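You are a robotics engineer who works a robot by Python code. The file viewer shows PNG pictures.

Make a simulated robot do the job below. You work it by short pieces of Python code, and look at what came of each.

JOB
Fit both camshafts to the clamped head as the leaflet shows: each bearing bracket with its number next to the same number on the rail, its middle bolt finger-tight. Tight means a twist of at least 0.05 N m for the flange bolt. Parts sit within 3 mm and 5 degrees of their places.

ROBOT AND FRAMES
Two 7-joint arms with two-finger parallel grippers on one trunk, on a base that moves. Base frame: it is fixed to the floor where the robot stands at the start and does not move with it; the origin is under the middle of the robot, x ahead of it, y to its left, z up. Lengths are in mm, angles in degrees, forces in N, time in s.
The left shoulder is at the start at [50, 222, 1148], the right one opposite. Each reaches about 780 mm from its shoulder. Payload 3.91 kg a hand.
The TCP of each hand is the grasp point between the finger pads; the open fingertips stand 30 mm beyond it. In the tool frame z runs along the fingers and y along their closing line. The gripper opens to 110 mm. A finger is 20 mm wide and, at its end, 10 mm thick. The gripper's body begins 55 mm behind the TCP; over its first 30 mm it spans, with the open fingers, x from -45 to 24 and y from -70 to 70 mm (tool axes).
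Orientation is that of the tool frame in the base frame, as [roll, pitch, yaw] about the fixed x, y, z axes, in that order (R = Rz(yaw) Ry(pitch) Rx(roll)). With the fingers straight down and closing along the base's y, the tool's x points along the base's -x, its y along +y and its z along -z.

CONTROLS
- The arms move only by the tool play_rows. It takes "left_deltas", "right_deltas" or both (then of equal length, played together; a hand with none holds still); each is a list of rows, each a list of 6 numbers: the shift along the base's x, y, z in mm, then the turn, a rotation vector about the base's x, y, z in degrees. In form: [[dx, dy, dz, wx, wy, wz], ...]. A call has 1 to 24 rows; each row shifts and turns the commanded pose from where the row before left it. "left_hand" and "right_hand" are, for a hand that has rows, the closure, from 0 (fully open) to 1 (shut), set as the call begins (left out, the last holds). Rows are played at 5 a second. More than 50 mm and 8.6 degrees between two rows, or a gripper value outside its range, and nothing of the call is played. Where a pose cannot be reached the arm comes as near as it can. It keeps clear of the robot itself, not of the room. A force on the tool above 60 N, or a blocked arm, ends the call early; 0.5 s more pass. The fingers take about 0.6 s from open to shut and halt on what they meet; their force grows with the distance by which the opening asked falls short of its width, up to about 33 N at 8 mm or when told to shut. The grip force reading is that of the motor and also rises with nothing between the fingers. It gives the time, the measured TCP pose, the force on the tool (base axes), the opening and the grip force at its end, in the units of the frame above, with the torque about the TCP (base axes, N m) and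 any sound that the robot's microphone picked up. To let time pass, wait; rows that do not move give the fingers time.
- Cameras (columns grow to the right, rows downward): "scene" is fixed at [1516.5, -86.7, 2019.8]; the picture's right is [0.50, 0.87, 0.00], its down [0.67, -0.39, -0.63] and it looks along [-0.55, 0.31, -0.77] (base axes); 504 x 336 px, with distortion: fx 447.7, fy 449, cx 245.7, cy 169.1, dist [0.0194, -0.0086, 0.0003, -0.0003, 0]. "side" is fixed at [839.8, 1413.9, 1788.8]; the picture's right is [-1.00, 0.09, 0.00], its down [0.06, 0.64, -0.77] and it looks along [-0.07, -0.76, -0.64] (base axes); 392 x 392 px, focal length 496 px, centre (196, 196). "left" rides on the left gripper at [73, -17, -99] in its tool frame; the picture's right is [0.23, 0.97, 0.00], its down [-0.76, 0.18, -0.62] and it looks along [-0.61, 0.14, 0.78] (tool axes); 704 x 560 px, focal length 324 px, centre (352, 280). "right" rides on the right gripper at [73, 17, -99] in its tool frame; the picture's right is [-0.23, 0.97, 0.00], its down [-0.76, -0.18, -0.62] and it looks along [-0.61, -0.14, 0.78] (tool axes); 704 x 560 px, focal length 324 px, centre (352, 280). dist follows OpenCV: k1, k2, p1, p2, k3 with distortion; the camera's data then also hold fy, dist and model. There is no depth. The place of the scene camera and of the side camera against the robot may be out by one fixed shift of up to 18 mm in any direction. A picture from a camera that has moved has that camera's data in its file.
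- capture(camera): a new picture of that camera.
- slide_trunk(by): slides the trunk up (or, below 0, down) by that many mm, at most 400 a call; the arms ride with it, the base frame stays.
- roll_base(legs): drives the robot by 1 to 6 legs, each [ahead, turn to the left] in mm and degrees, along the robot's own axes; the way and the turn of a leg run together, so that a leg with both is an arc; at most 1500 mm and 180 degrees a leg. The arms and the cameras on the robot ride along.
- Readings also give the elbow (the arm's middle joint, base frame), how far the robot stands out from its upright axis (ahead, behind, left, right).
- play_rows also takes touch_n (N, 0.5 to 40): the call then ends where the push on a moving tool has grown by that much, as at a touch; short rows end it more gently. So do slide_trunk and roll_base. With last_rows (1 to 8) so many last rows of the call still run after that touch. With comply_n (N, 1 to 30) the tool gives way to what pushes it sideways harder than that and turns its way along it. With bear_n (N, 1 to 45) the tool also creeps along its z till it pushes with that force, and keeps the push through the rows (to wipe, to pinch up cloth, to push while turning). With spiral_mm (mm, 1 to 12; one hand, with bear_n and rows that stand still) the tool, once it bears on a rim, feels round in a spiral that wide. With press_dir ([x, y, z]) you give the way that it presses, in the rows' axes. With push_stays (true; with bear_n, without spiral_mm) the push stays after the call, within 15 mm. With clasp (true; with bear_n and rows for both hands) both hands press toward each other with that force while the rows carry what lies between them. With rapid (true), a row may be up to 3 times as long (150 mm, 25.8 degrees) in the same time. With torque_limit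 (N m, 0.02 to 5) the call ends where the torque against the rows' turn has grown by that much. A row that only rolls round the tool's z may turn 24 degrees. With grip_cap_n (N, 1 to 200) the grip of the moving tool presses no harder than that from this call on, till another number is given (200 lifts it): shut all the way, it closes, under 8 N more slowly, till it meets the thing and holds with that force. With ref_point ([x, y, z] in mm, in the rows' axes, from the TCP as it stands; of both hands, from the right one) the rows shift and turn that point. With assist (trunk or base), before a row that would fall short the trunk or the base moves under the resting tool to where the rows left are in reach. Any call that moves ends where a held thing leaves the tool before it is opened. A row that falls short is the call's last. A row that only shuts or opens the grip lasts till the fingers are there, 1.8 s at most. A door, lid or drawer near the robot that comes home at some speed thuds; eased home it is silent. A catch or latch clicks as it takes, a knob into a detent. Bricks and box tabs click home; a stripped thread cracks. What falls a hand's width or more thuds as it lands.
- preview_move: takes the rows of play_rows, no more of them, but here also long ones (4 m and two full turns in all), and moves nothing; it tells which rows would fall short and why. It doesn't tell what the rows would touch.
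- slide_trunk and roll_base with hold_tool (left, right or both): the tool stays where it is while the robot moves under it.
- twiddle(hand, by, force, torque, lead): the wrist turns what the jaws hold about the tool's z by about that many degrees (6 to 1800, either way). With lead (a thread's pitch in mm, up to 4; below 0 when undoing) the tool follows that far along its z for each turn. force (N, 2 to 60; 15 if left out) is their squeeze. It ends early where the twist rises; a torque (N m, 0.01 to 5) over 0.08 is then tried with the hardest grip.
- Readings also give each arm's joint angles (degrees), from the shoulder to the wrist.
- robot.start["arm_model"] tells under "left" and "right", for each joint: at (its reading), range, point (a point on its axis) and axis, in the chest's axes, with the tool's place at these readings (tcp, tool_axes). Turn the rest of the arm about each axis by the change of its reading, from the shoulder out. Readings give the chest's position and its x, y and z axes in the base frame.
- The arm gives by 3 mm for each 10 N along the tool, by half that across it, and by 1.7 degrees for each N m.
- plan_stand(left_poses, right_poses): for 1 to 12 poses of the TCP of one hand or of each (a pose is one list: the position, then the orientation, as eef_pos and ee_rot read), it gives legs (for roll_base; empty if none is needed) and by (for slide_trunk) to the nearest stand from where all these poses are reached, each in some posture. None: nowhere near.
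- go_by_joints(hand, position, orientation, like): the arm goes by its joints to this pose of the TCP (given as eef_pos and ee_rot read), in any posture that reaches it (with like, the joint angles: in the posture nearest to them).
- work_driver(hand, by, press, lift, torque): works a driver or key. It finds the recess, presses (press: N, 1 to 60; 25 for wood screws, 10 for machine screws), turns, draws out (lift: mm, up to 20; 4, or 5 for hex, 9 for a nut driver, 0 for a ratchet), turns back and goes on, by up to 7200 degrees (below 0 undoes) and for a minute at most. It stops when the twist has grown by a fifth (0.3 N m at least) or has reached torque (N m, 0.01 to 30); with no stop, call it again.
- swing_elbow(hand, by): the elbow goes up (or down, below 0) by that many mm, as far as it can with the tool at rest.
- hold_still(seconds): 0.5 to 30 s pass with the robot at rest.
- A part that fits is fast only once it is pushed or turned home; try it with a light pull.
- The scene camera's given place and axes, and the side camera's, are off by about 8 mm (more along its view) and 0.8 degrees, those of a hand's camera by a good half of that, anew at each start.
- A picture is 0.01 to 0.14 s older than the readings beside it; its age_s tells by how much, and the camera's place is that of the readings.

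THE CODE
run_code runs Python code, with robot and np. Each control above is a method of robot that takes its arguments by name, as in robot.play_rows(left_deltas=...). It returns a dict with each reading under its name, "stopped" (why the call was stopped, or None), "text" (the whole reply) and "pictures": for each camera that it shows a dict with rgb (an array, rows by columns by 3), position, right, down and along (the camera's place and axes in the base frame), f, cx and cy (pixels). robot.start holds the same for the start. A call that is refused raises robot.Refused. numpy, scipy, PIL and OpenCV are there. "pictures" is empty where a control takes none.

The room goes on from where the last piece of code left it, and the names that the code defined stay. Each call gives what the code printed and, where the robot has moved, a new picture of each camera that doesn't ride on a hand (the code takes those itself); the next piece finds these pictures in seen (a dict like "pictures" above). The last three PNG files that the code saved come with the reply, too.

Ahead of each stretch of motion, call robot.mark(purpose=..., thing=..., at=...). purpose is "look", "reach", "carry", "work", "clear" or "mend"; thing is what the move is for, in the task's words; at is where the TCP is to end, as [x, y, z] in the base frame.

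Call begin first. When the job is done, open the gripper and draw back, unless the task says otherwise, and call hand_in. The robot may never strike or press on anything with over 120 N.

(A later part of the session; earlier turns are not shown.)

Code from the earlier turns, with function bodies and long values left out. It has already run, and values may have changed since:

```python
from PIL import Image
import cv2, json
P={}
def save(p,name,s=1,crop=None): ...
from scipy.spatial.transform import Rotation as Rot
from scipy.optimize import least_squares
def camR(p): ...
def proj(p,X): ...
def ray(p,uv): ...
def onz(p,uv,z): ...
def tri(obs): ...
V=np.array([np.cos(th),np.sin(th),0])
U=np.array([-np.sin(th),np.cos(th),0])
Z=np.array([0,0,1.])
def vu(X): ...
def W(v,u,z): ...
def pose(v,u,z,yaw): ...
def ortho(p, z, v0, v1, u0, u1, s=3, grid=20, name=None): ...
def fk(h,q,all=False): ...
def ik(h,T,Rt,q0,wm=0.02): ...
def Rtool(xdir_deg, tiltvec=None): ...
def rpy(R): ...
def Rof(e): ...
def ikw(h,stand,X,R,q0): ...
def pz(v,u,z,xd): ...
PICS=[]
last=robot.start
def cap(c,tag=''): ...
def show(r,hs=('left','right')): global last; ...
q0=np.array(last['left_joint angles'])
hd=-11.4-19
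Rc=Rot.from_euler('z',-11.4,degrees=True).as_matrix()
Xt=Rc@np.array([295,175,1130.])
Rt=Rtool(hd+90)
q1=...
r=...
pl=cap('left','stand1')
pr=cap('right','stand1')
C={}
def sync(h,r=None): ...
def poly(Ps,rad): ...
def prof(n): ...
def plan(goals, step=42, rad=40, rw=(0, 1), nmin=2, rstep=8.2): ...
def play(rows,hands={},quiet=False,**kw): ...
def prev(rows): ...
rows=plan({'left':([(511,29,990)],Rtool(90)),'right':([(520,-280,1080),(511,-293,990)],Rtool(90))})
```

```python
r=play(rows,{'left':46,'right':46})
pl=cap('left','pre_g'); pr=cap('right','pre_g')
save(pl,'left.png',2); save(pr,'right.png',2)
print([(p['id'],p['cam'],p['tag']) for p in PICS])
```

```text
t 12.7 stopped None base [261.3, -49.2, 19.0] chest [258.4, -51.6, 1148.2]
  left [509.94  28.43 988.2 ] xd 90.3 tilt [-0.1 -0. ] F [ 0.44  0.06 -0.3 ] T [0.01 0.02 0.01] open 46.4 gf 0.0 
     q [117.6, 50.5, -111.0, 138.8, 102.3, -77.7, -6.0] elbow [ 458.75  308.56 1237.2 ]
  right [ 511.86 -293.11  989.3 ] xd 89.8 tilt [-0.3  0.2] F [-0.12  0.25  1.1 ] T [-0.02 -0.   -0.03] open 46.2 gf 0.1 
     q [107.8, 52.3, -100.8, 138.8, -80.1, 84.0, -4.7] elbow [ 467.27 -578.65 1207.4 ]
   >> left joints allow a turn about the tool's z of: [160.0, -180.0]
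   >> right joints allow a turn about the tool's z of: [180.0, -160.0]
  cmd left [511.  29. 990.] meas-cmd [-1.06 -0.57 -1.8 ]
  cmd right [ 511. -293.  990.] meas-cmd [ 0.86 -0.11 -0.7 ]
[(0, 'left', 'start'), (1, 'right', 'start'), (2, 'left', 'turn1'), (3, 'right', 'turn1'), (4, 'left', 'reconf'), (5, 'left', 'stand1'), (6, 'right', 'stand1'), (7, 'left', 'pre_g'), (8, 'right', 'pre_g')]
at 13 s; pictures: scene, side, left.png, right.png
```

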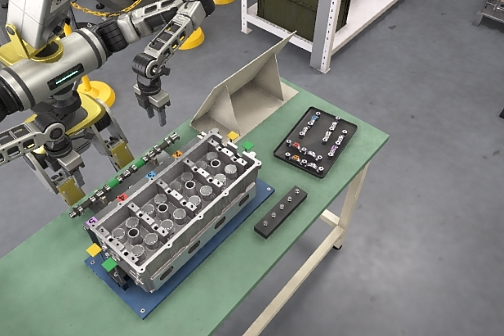

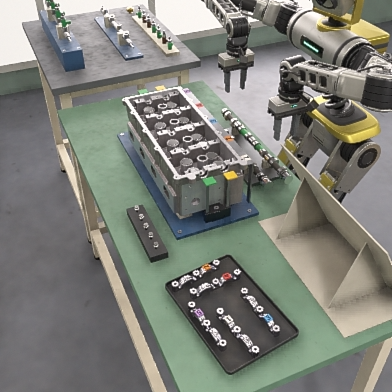

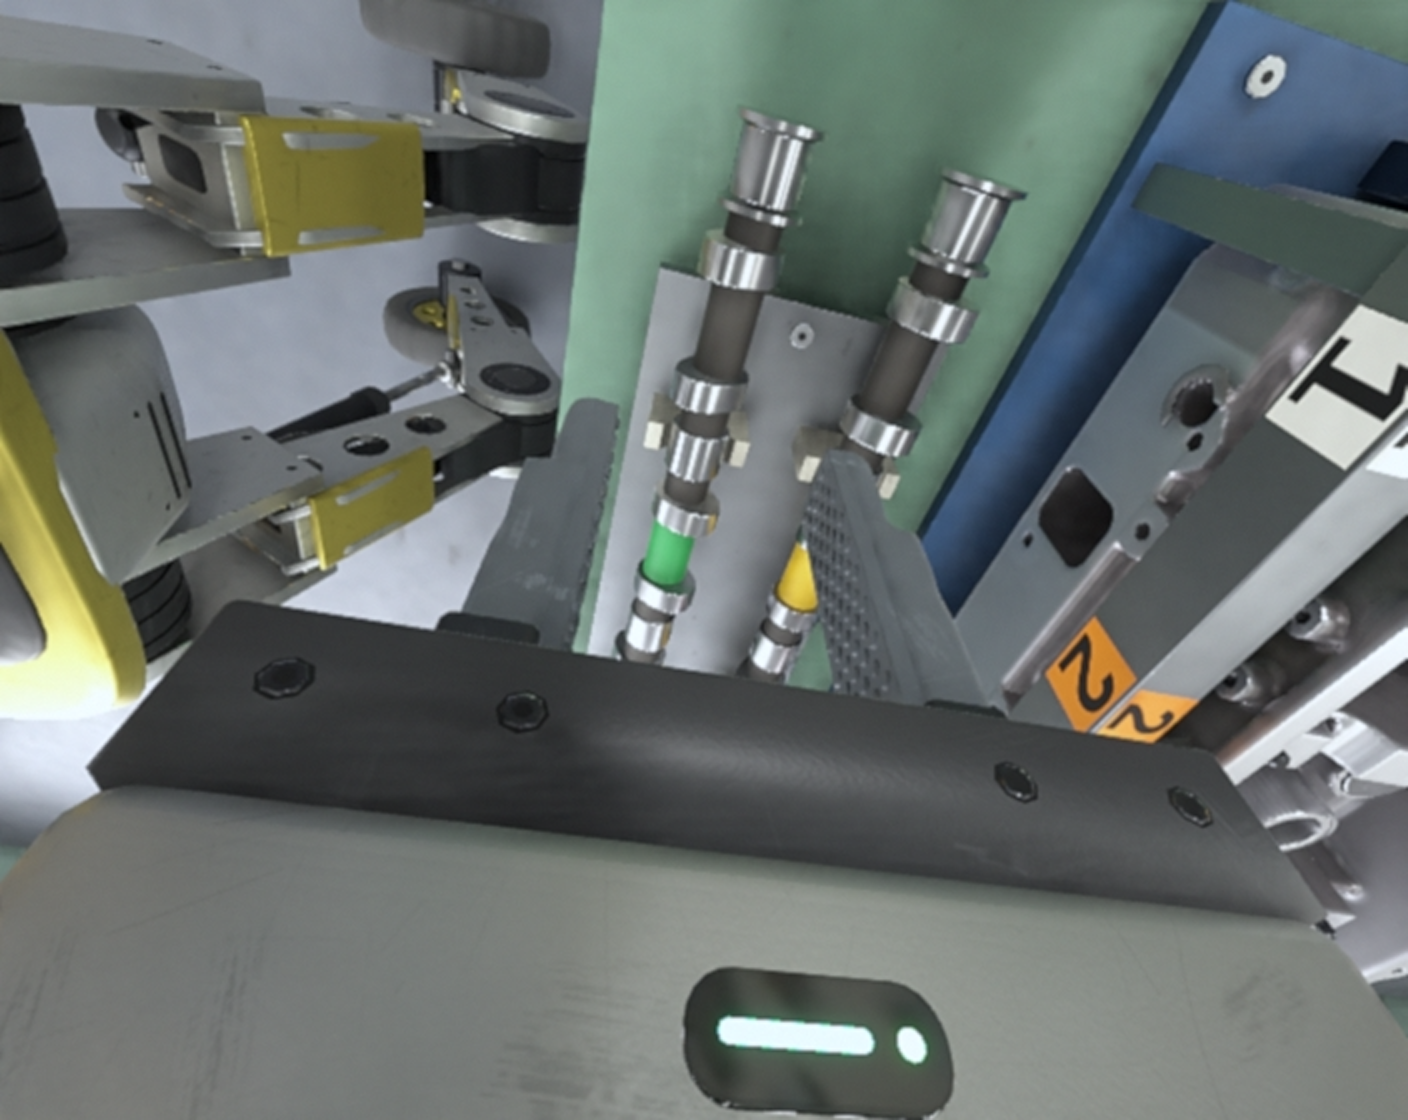

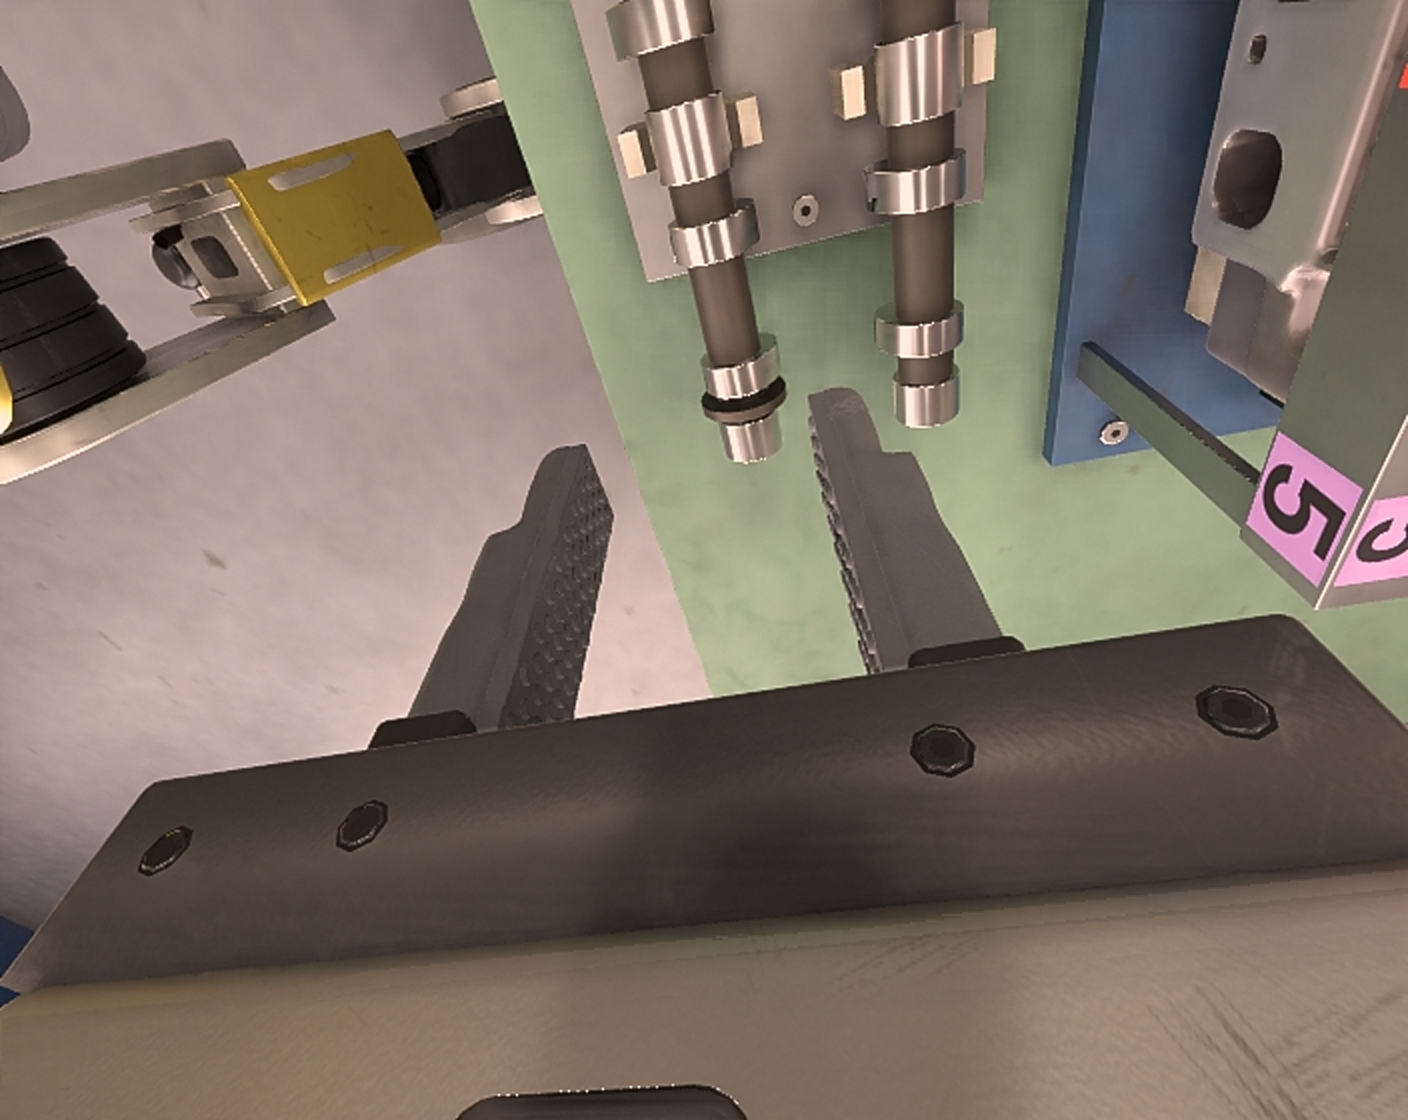

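```python
from scipy.sparse import lil_matrix
for c in('scene','side'):
    p=P[c];p['cam']=c;p['tag']='start';PICS.append(p);p['id']=len(PICS)-1   # 9, 10
OBS={}
def refine(p,uv,rad):
    g=p['rgb'].astype(np.float32).mean(2); s=6; R=int(np.ceil(rad))+3
    uv=np.array(uv,float)
    for it in range(4):
        k=np.arange(-R*s,R*s+1)/s; xx,yy=np.meshgrid(k,k)
        a=cv2.remap(g,(xx+uv[0]-.5).astype(np.float32),(yy+uv[1]-.5).astype(np.float32),cv2.INTER_LINEAR)
        m=(xx**2+yy**2)<rad**2; lo=a[m].min(); hi=np.percentile(a[m],80); w=np.clip(lo+0.6*(hi-lo)-a,0,0.3*(hi-lo))*m
        uv=uv+np.array([(w*xx).sum(),(w*yy).sum()])/w.sum()
    return uv
def add(i,s,d,rad=0,off=(0,0)):
    for k,uv in d.items():
        uv=np.array(uv)/s+off
        if rad:
            u2=refine(PICS[i],uv,rad)
            if np.linalg.norm(u2-uv)<max(1.0,rad*.4): uv=u2
        OBS[(i,k)]=uv
add(5,2,{'p+':(749,271),'p-':(657,615),'s-+':(1044,90)},2.2)
add(5,2,{'rN1':(1185,259),'m1':(1314,351),'n2':(1043,526),'m2':(1149,547),'f2':(1254,571),'rF2':(1310,622),'rF3':(1186,728),'rN3':(903,686)},5)
add(6,2,{'p-':(483,92)},2.5)
add(6,2,{'rN1':(1326,252),'rN2':(975,328),'rN3':(758,375),'rN4':(538,423),'rN5':(379,458),'m1':(1207,428),'n3':(790,405),'m3':(805,502),'f3':(818,583),'n4':(595,446),'m4':(629,535),'f4':(657,610),'f5':(511,637),'f2':(994,554)},4.5)
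add(6,2,{'rF2':(966,624),'rF3':(808,648),'rF4':(645,674),'rF5':(525,691)},2.2)
add(7,2,{'p+':(801,335),'s-+':(1267,77)},4)
add(8,2,{'p-':(805,211),'s--':(1114,433)},4)
add(0,1.5,{'p+':(393,323),'s-+':(521,409),'s--':(93,441)},1.8)
add(1,1.5,{'p+':(804,215),'p-':(527,362),'s-+':(966,260),'s--':(501,471)},2)
add(2,1,{'p+':(329.8,200.8),'s-+':(423.2,247.9),'rN1':(415.7,325.4)},2)
add(9,7,{'m1':(1031,223),'m2':(861,367),'m3':(674,524),'m4':(474,693),'m5':(262,872),'f1':(1138,291),'f2':(969,442),'f3':(784,604),'f4':(583,782),'f5':(372,970),'n2':(755,290),'n3':(568,440),'n4':(368,603),'rF1':(1250,303),'rF2':(1018,515),'rF3':(841,677),'rF4':(622,876),'rF5':(433,1047),'rN1':(919,85),'rN2':(681,272),'rN3':(502,414),'rN4':(281,589),'rN5':(91,738)},0,(80,120))
add(9,3,{'s--':(277,787),'s++':(806,567),'s+-':(428,932),'b1':(891,573),'b5':(796,670),'blue':(942,354),'purple':(1003,444)})
add(10,9,{'m1':(860,778),'m2':(719,598),'m3':(592,435),'m4':(481,288),'m5':(381,156),'f1':(672,825),'f2':(539,639),'rF1':(552,874),'rF2':(378,615),'rF3':(272,456),'rF4':(165,292),'rF5':(85,176),'rN1':(1143,715)},0,(115,80))
add(10,3.5,{'s++':(628,810),'s+-':(427,469),'s-+':(873,736),'b1':(546,856),'b5':(478,727),'blue':(937,1112),'purple':(696,1094)})
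save(PICS[7],'a.png',6,crop=(220,180,500,370)); save(PICS[8],'b.png',6,crop=(200,180,500,370))
im=np.hstack([PICS[5]['rgb'][160:330,160:260],PICS[5]['rgb'][220:390,440:540],PICS[6]['rgb'][220:390,160:260],PICS[6]['rgb'][160:330,470:570]]); save(im,'c.png',4)
```

```text
at 13 s; pictures: a.png, b.png, c.png
```

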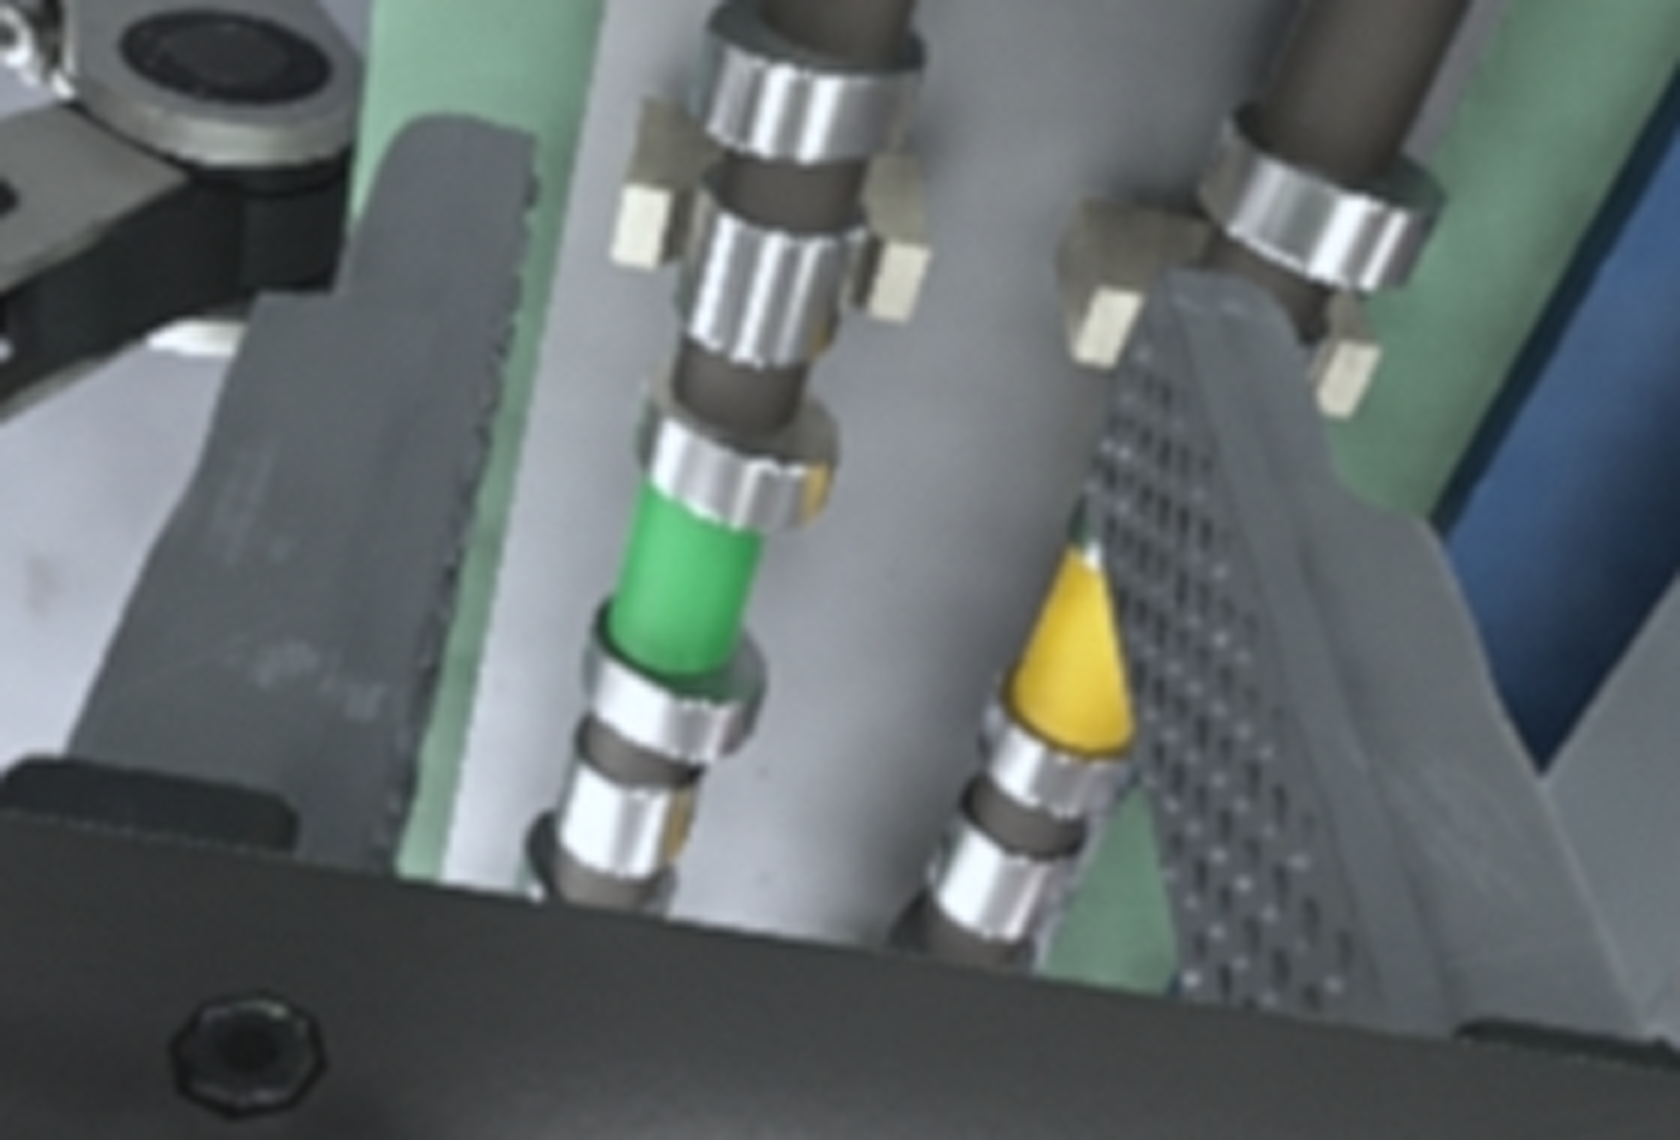

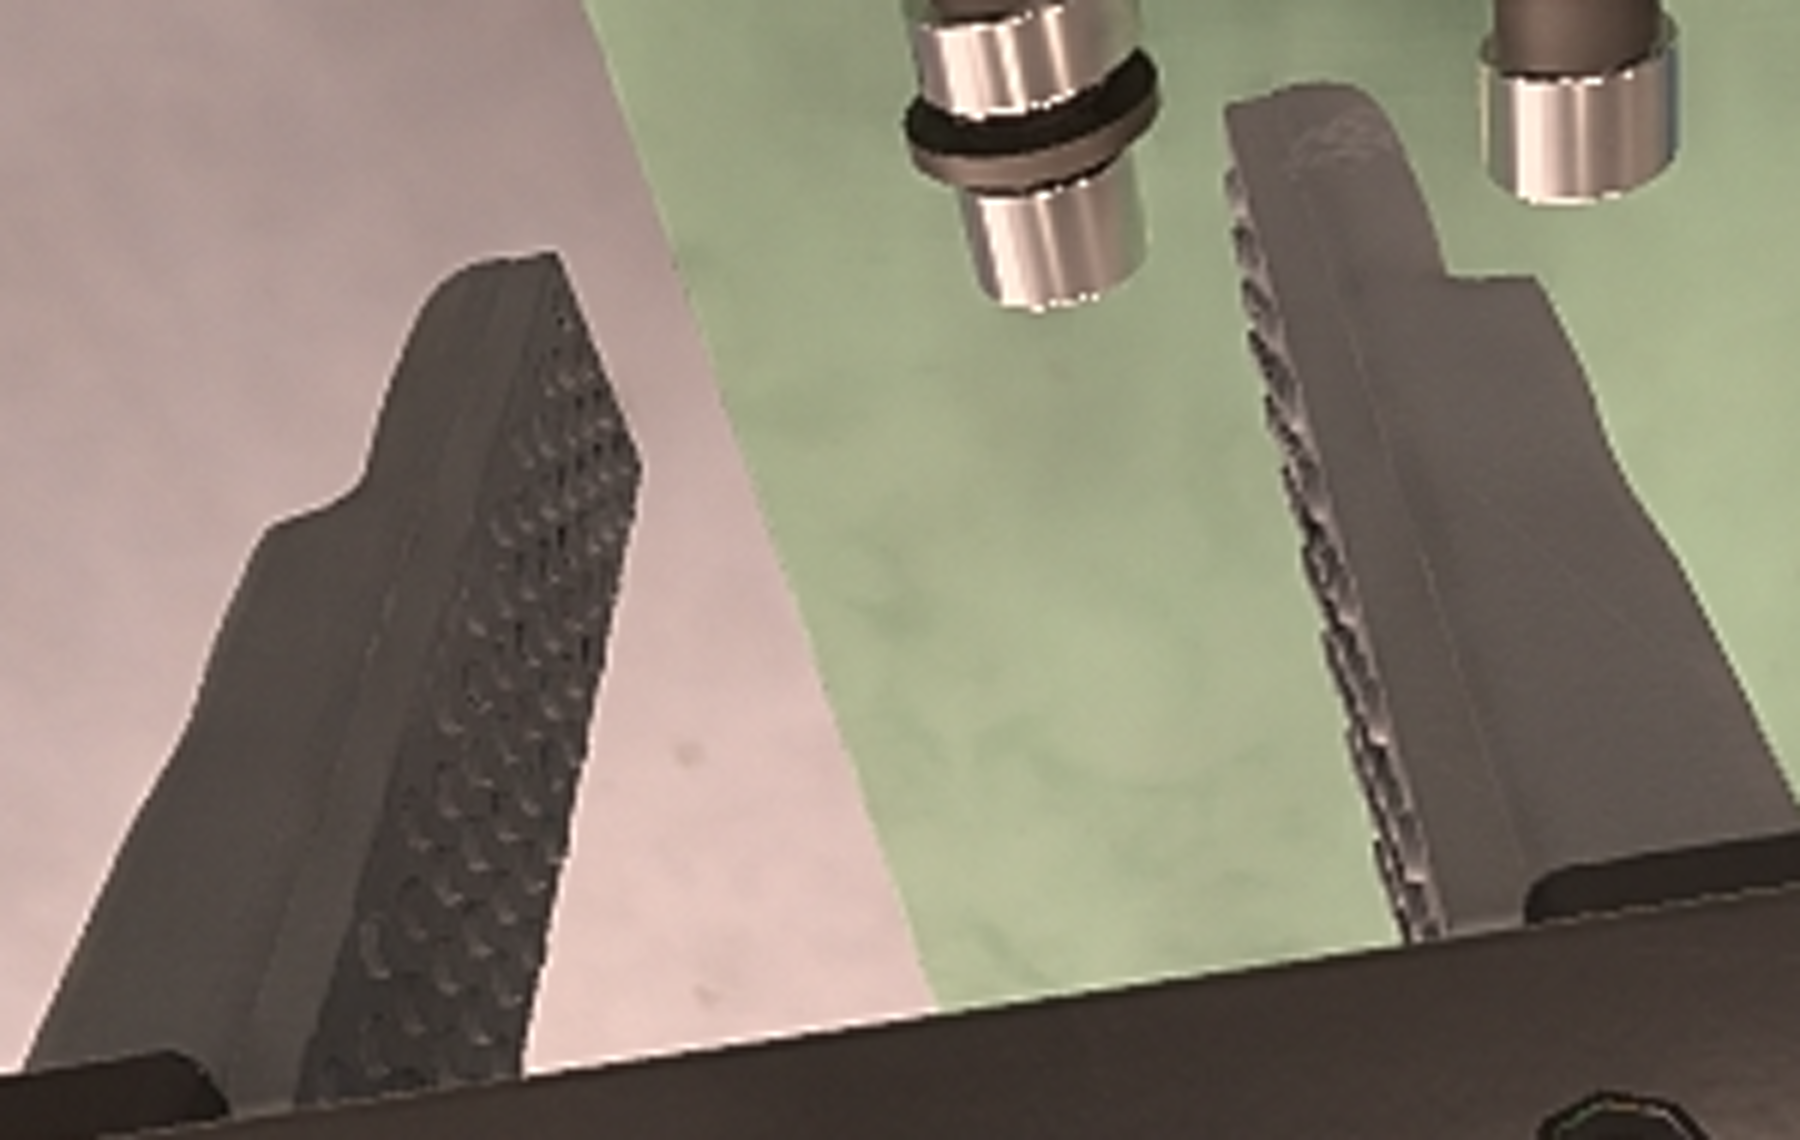

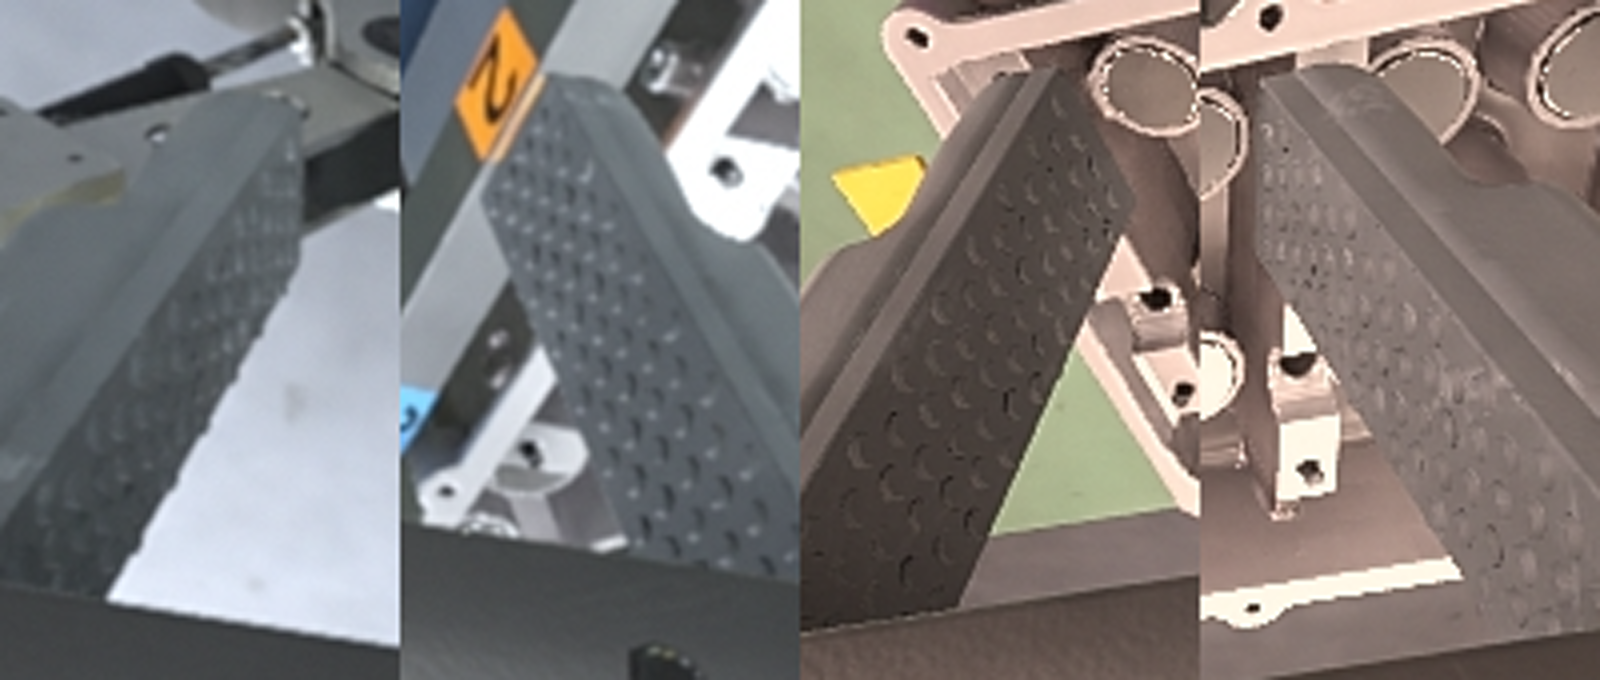

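```python
add(7,6,{'vg+a':(642,226),'vg+b':(897,280),'vy+a':(1107,327),'vy+b':(1348,380)},0,(220,180))
add(5,2,{'vg+a':(648,339),'vg+b':(705,351),'vy+a':(757,365),'vy+b':(814,377)})
add(8,2,{'vg-b':(749,121),'vy-a':(853,92),'vy-b':(984,56)})
add(6,2,{'vg-b':(517,41),'vy-a':(541,112),'vy-b':(564,188),'vy+b':(935,87)})
A=np.array
FO=[('left',46.2,1,-1,A((532,133))/6+(220,180)),('left',46.2,1,1,A((1160,271))/6+(220,180)),('left',46.2,-1,1,A((1088,490))/6+(220,180)),
('right',46.2,1,-1,A((556,253))/6+(200,180)),('right',46.2,-1,-1,A((642,465))/6+(200,180)),('right',46.2,1,1,A((1224,104))/6+(200,180)),
('left',109.9,1,-1,A((300,110))/4+(160,160)),('left',109.9,-1,-1,A((297,275))/4+(160,160)),('left',109.9,1,1,A((146,73))/4+(440,220)),('left',109.9,-1,1,A((81,197))/4+(440,220)),
('right',109.9,1,-1,A((263,66))/4+(160,220)),('right',109.9,-1,-1,A((336,205))/4+(160,220)),('right',109.9,1,1,A((61,82))/4+(470,160)),('right',109.9,-1,1,A((58,262))/4+(470,160))]
SO={'left':A([(284,677),(523,711),(1016,781),(1191,806)])/2,'right':A([(165,850),(362,825),(943,750),(1237,712)])/2}
NOM={}
for h,sg in(('left',1),('right',-1)):
    NOM[h]=dict(position=A([73,-17.*sg,-99]),right=A([.2268*sg,.9739,0]),down=A([-.7613,.1773*sg,-.6237]),along=A([-.6074,.1415*sg,.7817]),f=323.5,cx=352,cy=280,cam=h)
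for p in PICS:
    if p['cam'] in NOM:
        h=p['cam'];R=Rof(p['last'][h+'_ee_rot']); print(p['id'],h,R.T@(p['position']-p['last'][h+'_eef_pos']),np.degrees(Rot.from_matrix(camR(p)@R@camR(NOM[h]).T).as_rotvec()))
def toolpose(p):
    n=NOM[p['cam']]; R=camR(p).T@camR(n); return p['position']-R@n['position'],R
CAL={c:np.zeros(7) for c in('left','right','scene','side')}; PN={}; PT={}
def corr(p,cal=None,pn=None):
    cal=CAL[p['cam']] if cal is None else cal
    if pn is None: pn=PN.get(p.get('id'),np.zeros(6))
    M=camR(p); pos=p['position']+pn[3:]; M=M@Rot.from_rotvec(np.radians(pn[:3])).as_matrix().T
    pos=pos+M.T@cal[3:6]; M=Rot.from_rotvec(np.radians(cal[:3])).as_matrix()@M
    q=dict(p); q.update(position=pos,right=M[0],down=M[1],along=M[2],f=p['f']*(1+cal[6]/100))
    if 'fy' in p: q['fy']=p['fy']*(1+cal[6]/100)
    return q
TP=A([10,0,30, 22,50,-65, 22,25,-65.]); LEVEL=[['m1','m2','m3','m4','m5','n1','n2','n3','n4','n5','f1','f2','f3','f4','f5'],['rN%d'%i for i in range(1,6)]+['rF%d'%i for i in range(1,6)],['p+','p-'],['s++','s+-','s-+','s--'],['vg+a','vg+b','vy+a','vy+b','vg-b','vy-a','vy-b'],['b1','b5']]
def ba(verbose=True):
    global TP
    from collections import Counter
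    cnt=Counter(k for i,k in OBS); keys=sorted(k for k in cnt if cnt[k]>1); ids=sorted({i for i,k in OBS}); hid=[i for i in ids if PICS[i]['cam'] in NOM]
    for k in keys:
        if k not in PT: PT[k]=tri([(corr(PICS[i]),uv) for (i,kk),uv in OBS.items() if kk==k])[0]
    cs=list(CAL); x0=np.r_[np.ravel([CAL[c] for c in cs]),TP,np.ravel([PN.get(i,np.zeros(6)) for i in hid]),np.ravel([PT[k] for k in keys])]
    ob={i:[k for k in keys if (i,k) in OBS] for i in ids}; oi={i:[keys.index(k) for k in ob[i]] for i in ids}; ou={i:A([OBS[i,k] for k in ob[i]]) for i in ids}
    lv=[[keys.index(k) for k in g if k in keys] for g in LEVEL]
    def un(x): return dict(zip(cs,x[:28].reshape(4,7))),x[28:37],dict(zip(hid,x[37:37+6*len(hid)].reshape(-1,6))),x[37+6*len(hid):].reshape(-1,3)
    def f(x,rep=False):
        cal,tp,pn,X=un(x); out=[]
        for i in ids:
            if not ob[i]: continue
            e=proj(corr(PICS[i],cal[PICS[i]['cam']],pn.get(i,np.zeros(6))),X[oi[i]])-ou[i]; out.append(e.ravel()/(0.4 if i in pn else 0.3))
            if rep: print(i,PICS[i]['cam'],'rms %.2f'%np.sqrt((e**2).mean()),pn.get(i,''),[(k,ee.round(1)) for k,ee in zip(ob[i],e) if np.abs(ee).max()>1])
        for h in NOM:
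            q=corr(NOM[h],cal[h],np.zeros(6)); fo=[o for o in FO if o[0]==h]
            e=proj(q,[[o[2]*tp[0],o[3]*(o[1]/2+tp[1]),tp[2]] for o in fo])-A([o[4] for o in fo]); out.append(e.ravel()/0.7)
            e2=proj(q,[tp[3:6]*[1,-1,1],tp[6:9]*[1,-1,1],tp[6:9],tp[3:6]])-SO[h]; out.append(e2.ravel()/1.0)
            if rep: print(h,'fingers',e.ravel().round(1),'screws',e2.ravel().round(1),'cam',q['position'])
        for c in cs: out.append(cal[c]/(A([.5,.5,.5,3,3,3,.3]) if c in NOM else A([.8,.8,.8,12,12,15,.3])))
        out.append((tp[:3]-[10,0,30])/.7)
        for i in hid: out.append(pn[i]/[.12,.12,.12,.6,.6,.6])
        for g in lv:
            if g: out.append((X[g,2]-X[g,2].mean())/.3)
        return np.concatenate(out)
    r=least_squares(f,x0,loss='soft_l1',f_scale=2,x_scale='jac',max_nfev=25)
    cal,TP,pn,X=un(r.x); CAL.update(cal); PN.update(pn); PT.update(zip(keys,X))
    if verbose:
        f(r.x,True); print(CAL,TP)
        for k in keys: print(k,vu(PT[k]),end='; ')
import time; t0=time.time(); ba(); print(time.time()-t0)
```

```text
0 left [  73.28  -16.6  -100.27] [0.08 0.04 0.03]
1 right [ 75.3   17.73 -97.23] [-0.01 -0.06 -0.03]
2 left [ 73.29 -17.36 -97.67] [ 0.07 -0.02  0.03]
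3 right [ 74.24  18.59 -97.3 ] [-0.02 -0.05  0.03]
4 left [ 74.87 -17.61 -97.84] [-0.09  0.04 -0.09]
5 left [ 74.13 -19.04 -98.67] [ 0.05 -0.02  0.09]
6 right [ 73.44  17.9  -96.73] [-0.07  0.12 -0.04]
7 left [ 74.32 -16.64 -99.17] [0.05 0.02 0.06]
8 right [ 74.36  16.02 -97.83] [-0.15 -0.05 -0.1 ]
0 left rms 0.32 [-0.05 -0.03  0.24  0.03 -0.01 -0.08] []
1 right rms 0.32 [ 0.06 -0.   -0.01  0.06  0.24 -0.04] []
2 left rms 1.05 [ 0.02 -0.07 -0.18  0.27 -0.48  0.38] [('rN1', array([-1.8,  1.7]))]
5 left rms 0.51 [-0.04 -0.06  0.1  -0.02  0.18 -0.06] [('rF3', array([-0.3,  1.9])), ('vy+b', array([-0.1,  1.1]))]
6 right rms 0.21 [ 0.1   0.06 -0.02 -0.03  0.27  0.66] []
7 left rms 0.31 [ 0.06  0.05 -0.08 -0.13 -0.06 -0.57] []
8 right rms 0.12 [-0.05  0.04 -0.02 -0.19 -0.19 -0.18] []
9 scene rms 0.12  []
10 side rms 0.14  []
left fingers [ 0.3  0.8  0.3 -0.3 -1.4 -2.1 -0.4 -0.2  0.2 -1.1  1.   0.  -0.7  1.9] screws [ 0.1  0.4  0.1  0.3  0.2  0.1  0.  -0.1] cam [  75.23  -19.59 -102.52]
right fingers [-0.2 -0.2  0.1  1.4  0.4  0.6 -0.8  0.   0.4 -0.  -0.2  0.1 -0.4 -1.2] screws [ 0.  -0.   0.1 -0.2  0.  -0.1  0.1 -0.2] cam [ 70.14  17.22 -94.17]
{'left': array([ 0.05,  0.19, -0.11, -2.02,  0.04, -4.47,  0.39]), 'right': array([ 0.33,  0.42, -0.01,  0.86, -0.88,  5.48, -0.03]), 'scene': array([-0.13, -0.15, -0.4 ,  7.16, 23.26, 15.93,  0.12]), 'side': array([ 0.03,  0.12, -0.02,  0.35, 11.13,  4.67,  0.03])} [  9.99   1.09  29.86  24.14  45.95 -64.29  24.23  25.13 -64.36]
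b1 [980.07 178.42 835.82]; b5 [979.81  17.53 835.87]; blue [823.75 495.4  826.43]; f1 [837.87  76.74 962.46]; f2 [838.78 -30.25 962.81]; f3 [ 837.89 -137.65  962.45]; f4 [ 837.56 -244.72  962.41]; f5 [ 838.11 -349.23  962.49]; m1 [775.69  76.78 962.13]; m2 [775.24 -29.99 962.15]; m3 [ 774.99 -137.94  962.19]; m4 [ 774.44 -244.46  962.19]; m5 [ 774.39 -348.32  962.27]; n2 [712.48 -29.91 962.44]; n3 [ 712.26 -137.29  962.46]; n4 [ 711.79 -244.22  962.4 ]; p+ [552.49  17.9  814.45]; p- [ 550.97 -277.8   814.43]; purple [963.65 418.58 827.4 ]; rF1 [884.55  96.38 973.29]; rF2 [884.49 -49.62 973.38]; rF3 [ 884.6  -150.73  973.1 ]; rF4 [ 884.05 -266.33  973.36]; rF5 [ 883.75 -356.95  973.3 ]; rN1 [689.09  97.53 973.28]; rN2 [688.31 -48.6  973.31]; rN3 [ 687.85 -150.53  973.4 ]; rN4 [ 687.53 -265.37  973.27]; rN5 [ 687.29 -356.16  973.29]; s++ [897.   137.87 815.65]; s+- [ 894.96 -401.11  815.74]; s-+ [677.22 138.85 815.7 ]; s-- [ 674.54 -400.1   815.63]; vg+a [498.8  -28.62 839.47]; vg+b [535.83 -28.33 839.53]; vg-b [ 535.3  -243.44  839.47]; vy+a [568.6  -29.07 839.48]; vy+b [606.47 -29.45 839.41]; vy-a [ 567.27 -243.56  839.45]; vy-b [ 605.49 -244.05  839.52]; 5.6770265102386475
at 13 s; pictures: none, as the robot has not moved
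```

```python
for h,sg in(('left',1),('right',-1)): NOM[h]['position']=A([73.5,-17.3*sg,-98.5])
del OBS[2,'rN1'],OBS[5,'rF3']
ba(False)
def view(p,crop,s,lines=(),dots=(),col=(255,0,0)):
    im=cv2.resize(np.ascontiguousarray(p['rgb'][crop[1]:crop[3],crop[0]:crop[2]]),None,fx=s,fy=s,interpolation=cv2.INTER_CUBIC)
    for l in lines:
        c=col
        if isinstance(l,tuple): l,c=l
        uv=(proj(p,l)-crop[:2])*s-.5; cv2.polylines(im,[np.round(uv*16).astype(np.int32)],False,c,1,cv2.LINE_AA,4)
    for d in dots:
        uv=(proj(p,d)[0]-crop[:2])*s-.5; cv2.drawMarker(im,tuple(int(round(a)) for a in uv),(0,255,255),cv2.MARKER_CROSS,9,1)
    return im
aa=np.linspace(0,2*np.pi,49)
def circ(c,r,e1=V,e2=U): return np.array(c)+r*(np.outer(np.cos(aa),e1)+np.outer(np.sin(aa),e2))
def edges(p,v,u,z,hw=18):
    vs=np.arange(-hw,hw,.1); im=p['rgb'].astype(np.float32); pr=0
    for du in(-3,-1.5,0,1.5,3):
        uv=proj(p,[W(v+k,u+du,z) for k in vs])-.5
        pr=pr+cv2.remap(im,uv[:,:1].astype(np.float32),uv[:,1:].astype(np.float32),cv2.INTER_CUBIC)[:,0]
    from scipy.ndimage import gaussian_filter1d
    g=np.linalg.norm(gaussian_filter1d(pr,4,axis=0,order=1),axis=1)
    a=vs[vs<-6][g[vs<-6].argmax()]; b=vs[vs>6][g[vs>6].argmax()]
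    o=vu(p['position']); an=[np.arctan2(v+k-o[0],o[2]-z) for k in(a,b)]; m=np.mean(an)
    return round(o[0]+np.tan(m)*(o[2]-z),2),round(np.tan(m),3),round(2*np.sin((an[1]-an[0])/2)*(o[2]-z)/np.cos(m),2)
for i,u in((7,23),(5,23),(2,23),(1,23),(0,23),(8,-298),(6,-298),(1,-298),(0,-298)):
    print(i,u,edges(corr(PICS[i]),517,u,837),edges(corr(PICS[i]),587,u,837))
a=ortho(corr(PICS[7]),837,480,625,-70,110,5,10); b=ortho(corr(PICS[8]),837,480,625,-370,-215,5,10)
Image.fromarray(np.hstack([a,b])).save('a.png')
for k in('m1','m2','m3','m4','m5','vg+a','vg+b','vy+a','vy+b','vy-a','vy-b'): print(k,vu(PT[k]))
print('rail',vu(tri([(corr(PICS[7]),A((1346,468))/2),(corr(PICS[6]),A((1237,182))/2),(corr(PICS[5]),A((1036,316))/2)])[0]), vu(tri([(corr(PICS[7]),A((1266,412))/2),(corr(PICS[6]),A((1196,169))/2),(corr(PICS[5]),A((1008,297))/2)])[0]))
```

```text
7 23 (np.float64(518.21), np.float64(0.108), np.float64(20.17)) (np.float64(587.28), np.float64(0.38), np.float64(24.08))
5 23 (np.float64(517.54), np.float64(0.04), np.float64(20.08)) (np.float64(588.55), np.float64(0.219), np.float64(19.92))
2 23 (np.float64(519.92), np.float64(0.366), np.float64(19.71)) (np.float64(590.33), np.float64(0.528), np.float64(20.24))
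1 23 (np.float64(519.97), np.float64(0.482), np.float64(21.43)) (np.float64(591.35), np.float64(0.645), np.float64(19.99))
0 23 (np.float64(521.4), np.float64(0.436), np.float64(19.61)) (np.float64(590.94), np.float64(0.595), np.float64(21.48))
8 -298 (np.float64(515.42), np.float64(-0.052), np.float64(20.35)) (np.float64(587.1), np.float64(0.24), np.float64(20.21))
6 -298 (np.float64(515.42), np.float64(-0.097), np.float64(20.1)) (np.float64(586.34), np.float64(0.064), np.float64(20.05))
1 -298 (np.float64(519.49), np.float64(0.481), np.float64(19.82)) (np.float64(590.4), np.float64(0.643), np.float64(20.26))
0 -298 (np.float64(520.0), np.float64(0.432), np.float64(20.0)) (np.float64(591.41), np.float64(0.596), np.float64(20.52))
m1 [775.83  76.28 962.63]
m2 [775.15 -30.29 962.67]
m3 [ 774.88 -138.4   962.73]
m4 [ 774.22 -244.82  962.74]
m5 [ 773.97 -348.6   962.8 ]
vg+a [498.86 -29.03 839.51]
vg+b [535.92 -28.68 839.57]
vy+a [568.72 -29.38 839.52]
vy+b [606.58 -29.64 839.46]
vy-a [ 567.16 -243.9   839.49]
vy-b [ 605.43 -244.39  839.57]
rail [655.93  62.51 957.46] [655.11  62.14 928.9 ]
at 13 s; pictures: a.png
```

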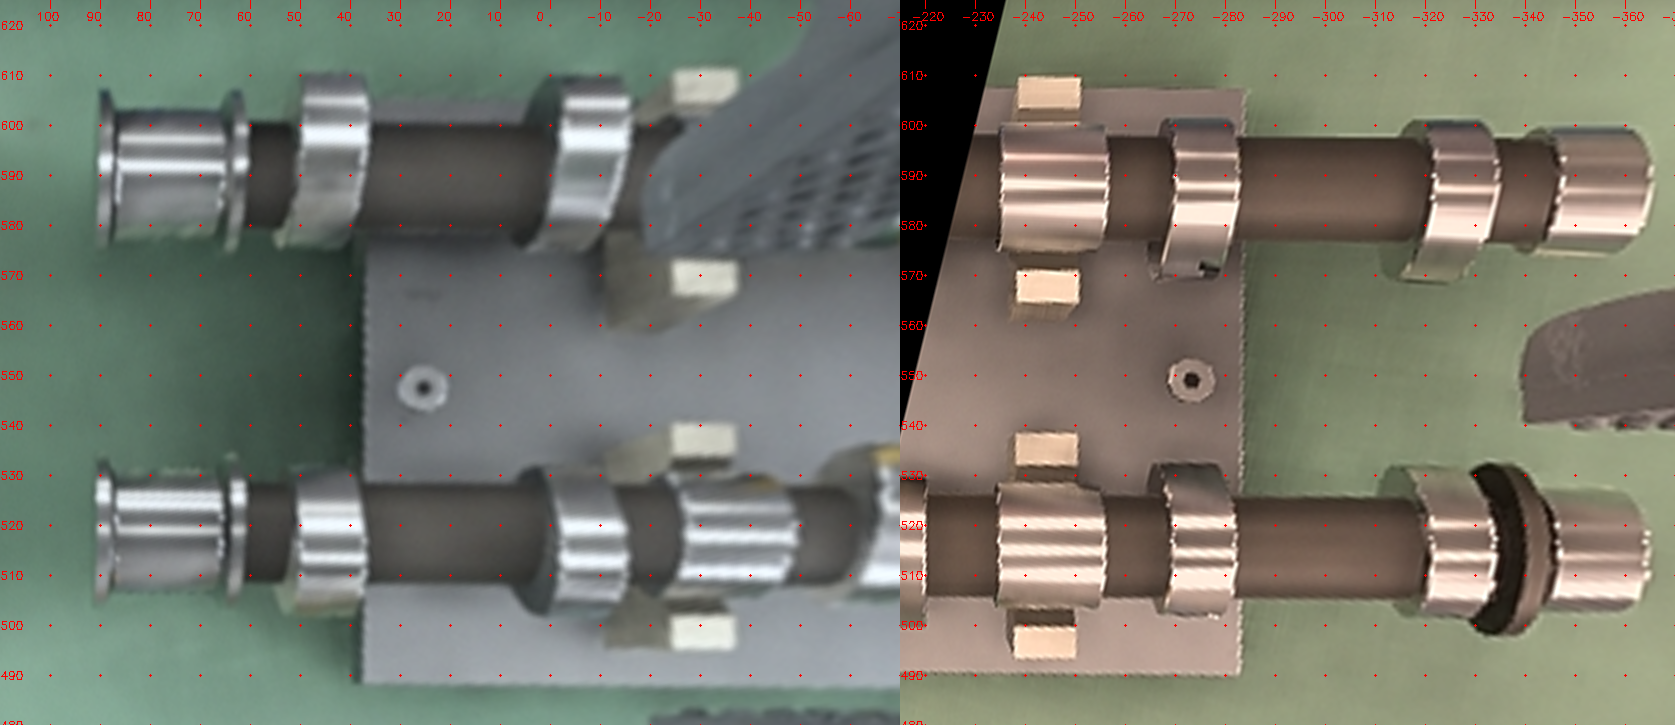

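```python
add(6,2,{'t2':(897,478),'t3':(715,511),'t4':(552,542)}); add(5,2,{'t1':(1214,450)})
add(9,7,{'t1':(950,305),'t2':(769,452),'t3':(576,613),'t4':(369,790)},0,(80,120))
add(10,9,{'t1':(787,703),'t2':(656,528),'t3':(537,372),'t4':(430,233)},0,(115,80))
ba(False)
for k in('t1','t2','t3','t4','m1','m3','m5'): print(k,vu(PT[k]))
zt=np.mean([PT[k][2] for k in('t1','t2','t3','t4')])
ortho(corr(PICS[6]),zt,690,860,-370,110,3.4,10,'a.png')
ortho(corr(PICS[5]),962.7,690,860,-60,120,6,10,'b.png');
```

```text
t1 [775.8   23.78 954.54]
t2 [774.35 -84.76 955.82]
t3 [ 773.13 -191.74  955.67]
t4 [ 773.19 -296.76  954.79]
m1 [775.84  76.27 962.56]
m3 [ 774.88 -138.37  962.65]
m5 [ 773.94 -348.42  962.7 ]
at 13 s; pictures: a.png, b.png
```

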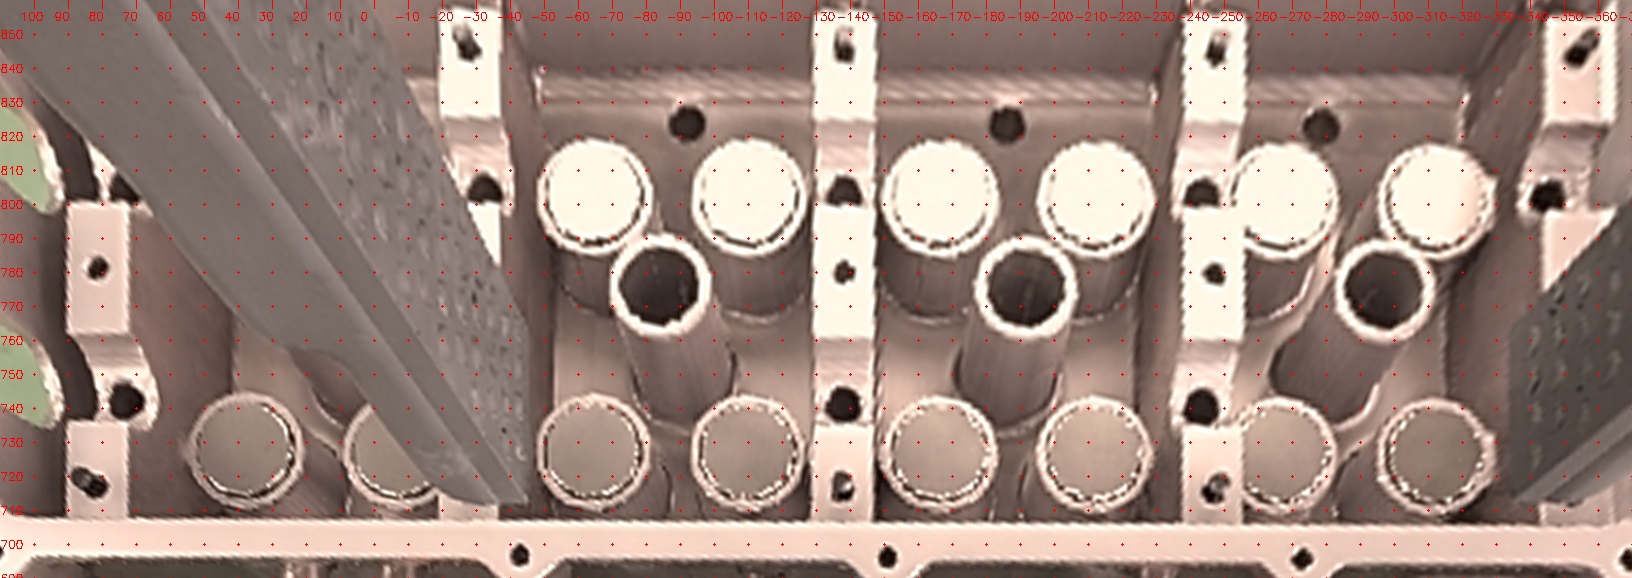

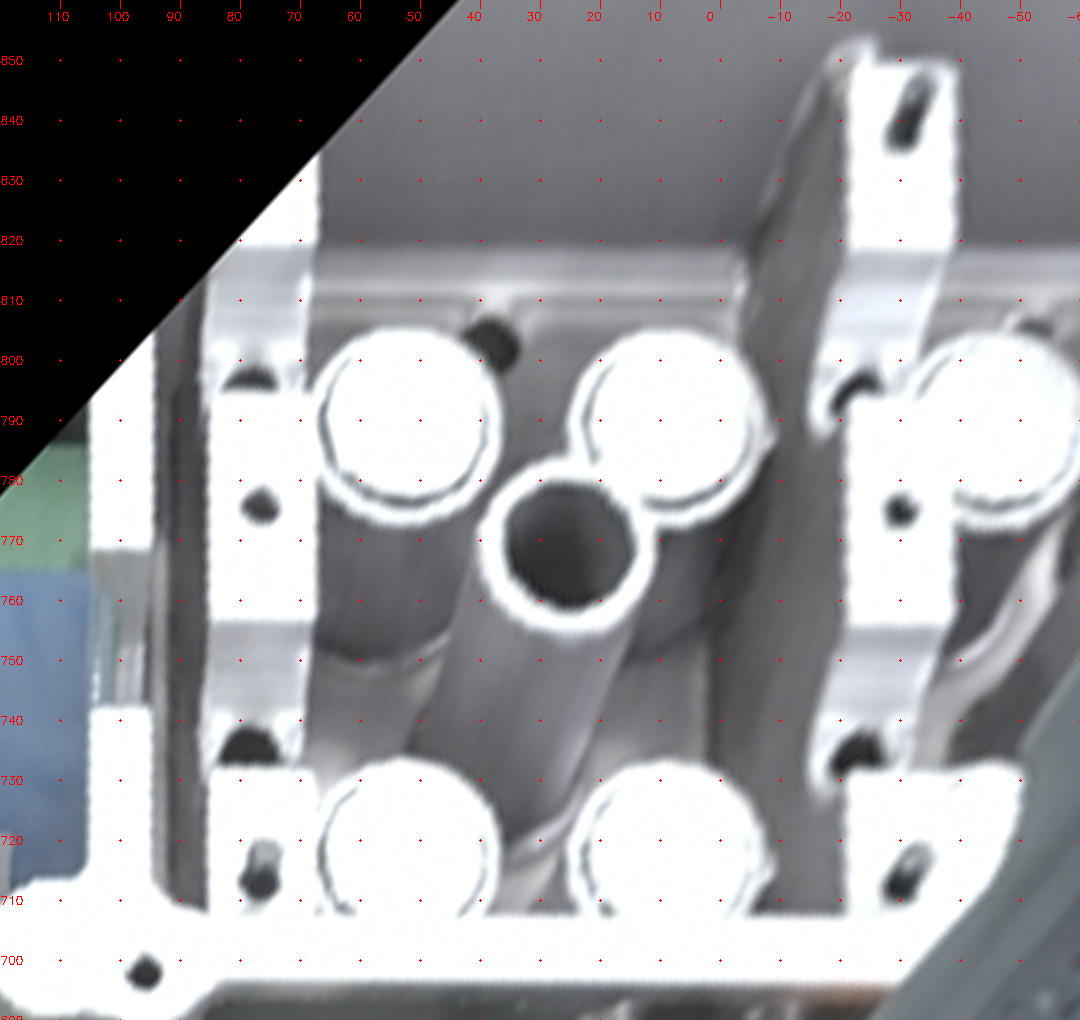

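```python
keep={k:W(*v) for k,v in dict(gL=(517.3,21.5,844),gR=(516.0,-297,844),yL=(587.2,21.5,844),yR=(585.8,-297,844),gF=(517.5,77.2,844)).items()}
th=np.radians(18.76); V=A([np.cos(th),np.sin(th),0]); U=A([-np.sin(th),np.cos(th),0])
def circ(c,r,e1=None,e2=None):
    e1=V if e1 is None else e1; e2=U if e2 is None else e2
    return np.array(c)+r*(np.outer(np.cos(aa),e1)+np.outer(np.sin(aa),e2))
for k in keep: print(k,vu(keep[k]))
for k in('m1','m2','m3','m4','m5'): print(k,vu(PT[k]))
def csync(h,p):
    T,R=toolpose(p); print('  cam-cmd',h,vu(T-C[h][0]),vu(np.degrees(Rot.from_matrix(R@C[h][1].T).as_rotvec()))); C[h]=[T,R]
def cdiff(h,p):
    T,R=toolpose(p); print('  campose',h,vu(T),'cam-cmd',vu(T-C[h][0]),vu(np.degrees(Rot.from_matrix(R@C[h][1].T).as_rotvec())))
csync('left',PICS[7]);csync('right',PICS[8])
gL=vu(keep['gL'])+[0,0,24]; gR=vu(keep['gR'])+[0,0,24]
robot.mark(purpose='reach',thing='green camshaft',at=list(W(*gL)))
rows=plan({'left':([gL],Rtool(90)),'right':([gR],Rtool(90))},step=30)
if 'every row' in prev(rows)['text']:
    r=play(rows)
pl=cap('left','at_g'); pr=cap('right','at_g'); cdiff('left',pl); cdiff('right',pr)
save(np.hstack([pl['rgb'][:380,130:600],pr['rgb'][:380,130:600]]),'a.png',2)
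```

```text
gL [517.21  23.67 844.  ]
gR [ 517.24 -294.84  844.  ]
yL [587.1   23.96 844.  ]
yR [ 587.04 -294.54  844.  ]
gF [517.17  79.37 844.  ]
m1 [775.52  79.52 962.56]
m2 [775.26 -27.04 962.59]
m3 [ 775.45 -135.12  962.65]
m4 [ 775.24 -241.55  962.66]
m5 [ 775.39 -345.17  962.7 ]
  cam-cmd left [-0.42  0.16 -1.07] [-0.06  0.14  0.34]
  cam-cmd right [-0.26  0.99 -1.57] [ 0.33  0.17 -0.25]
6 rows: every row is in reach
t 14.3 stopped None base [261.3, -49.2, 19.0] chest [259.1, -51.3, 1149.6]
  left [516.55  24.27 868.9 ] xd 89.5 tilt [-0.1 -0.1] F [-0.06  1.08 -0.5 ] T [-0.03 -0.02  0.02] open 46.4 gf 0.0 
     q [100.2, 43.8, -123.0, 133.9, 76.9, -66.4, -0.1] elbow [ 498.37  286.97 1177.3 ]
  right [ 517.8  -296.05  869.1 ] xd 90.1 tilt [ 0.1 -0.3] F [-0.76 -0.38  0.3 ] T [-0.01  0.03 -0.02] open 46.2 gf 0.0 
     q [91.5, 49.9, -114.0, 134.8, -106.0, 73.6, -2.7] elbow [ 486.69 -567.36 1148.  ]
   >> left joints allow a turn about the tool's z of: [170.0, -170.0]
   >> right joints allow a turn about the tool's z of: [180.0, -170.0]
  cmd left [517.21  23.67 868.  ] meas-cmd [-0.66  0.6   0.9 ]
  cmd right [ 517.24 -294.84  868.  ] meas-cmd [ 0.56 -1.22  1.1 ]
  campose left [518.    24.69 869.13] cam-cmd [0.8  1.02 1.13] [-0.04  0.08 -0.42]
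  campose right [ 516.36 -295.13  867.4 ] cam-cmd [-0.88 -0.29 -0.6 ] [-0.27 -0.14  0.24]
at 14 s; pictures: scene, side, a.png
```

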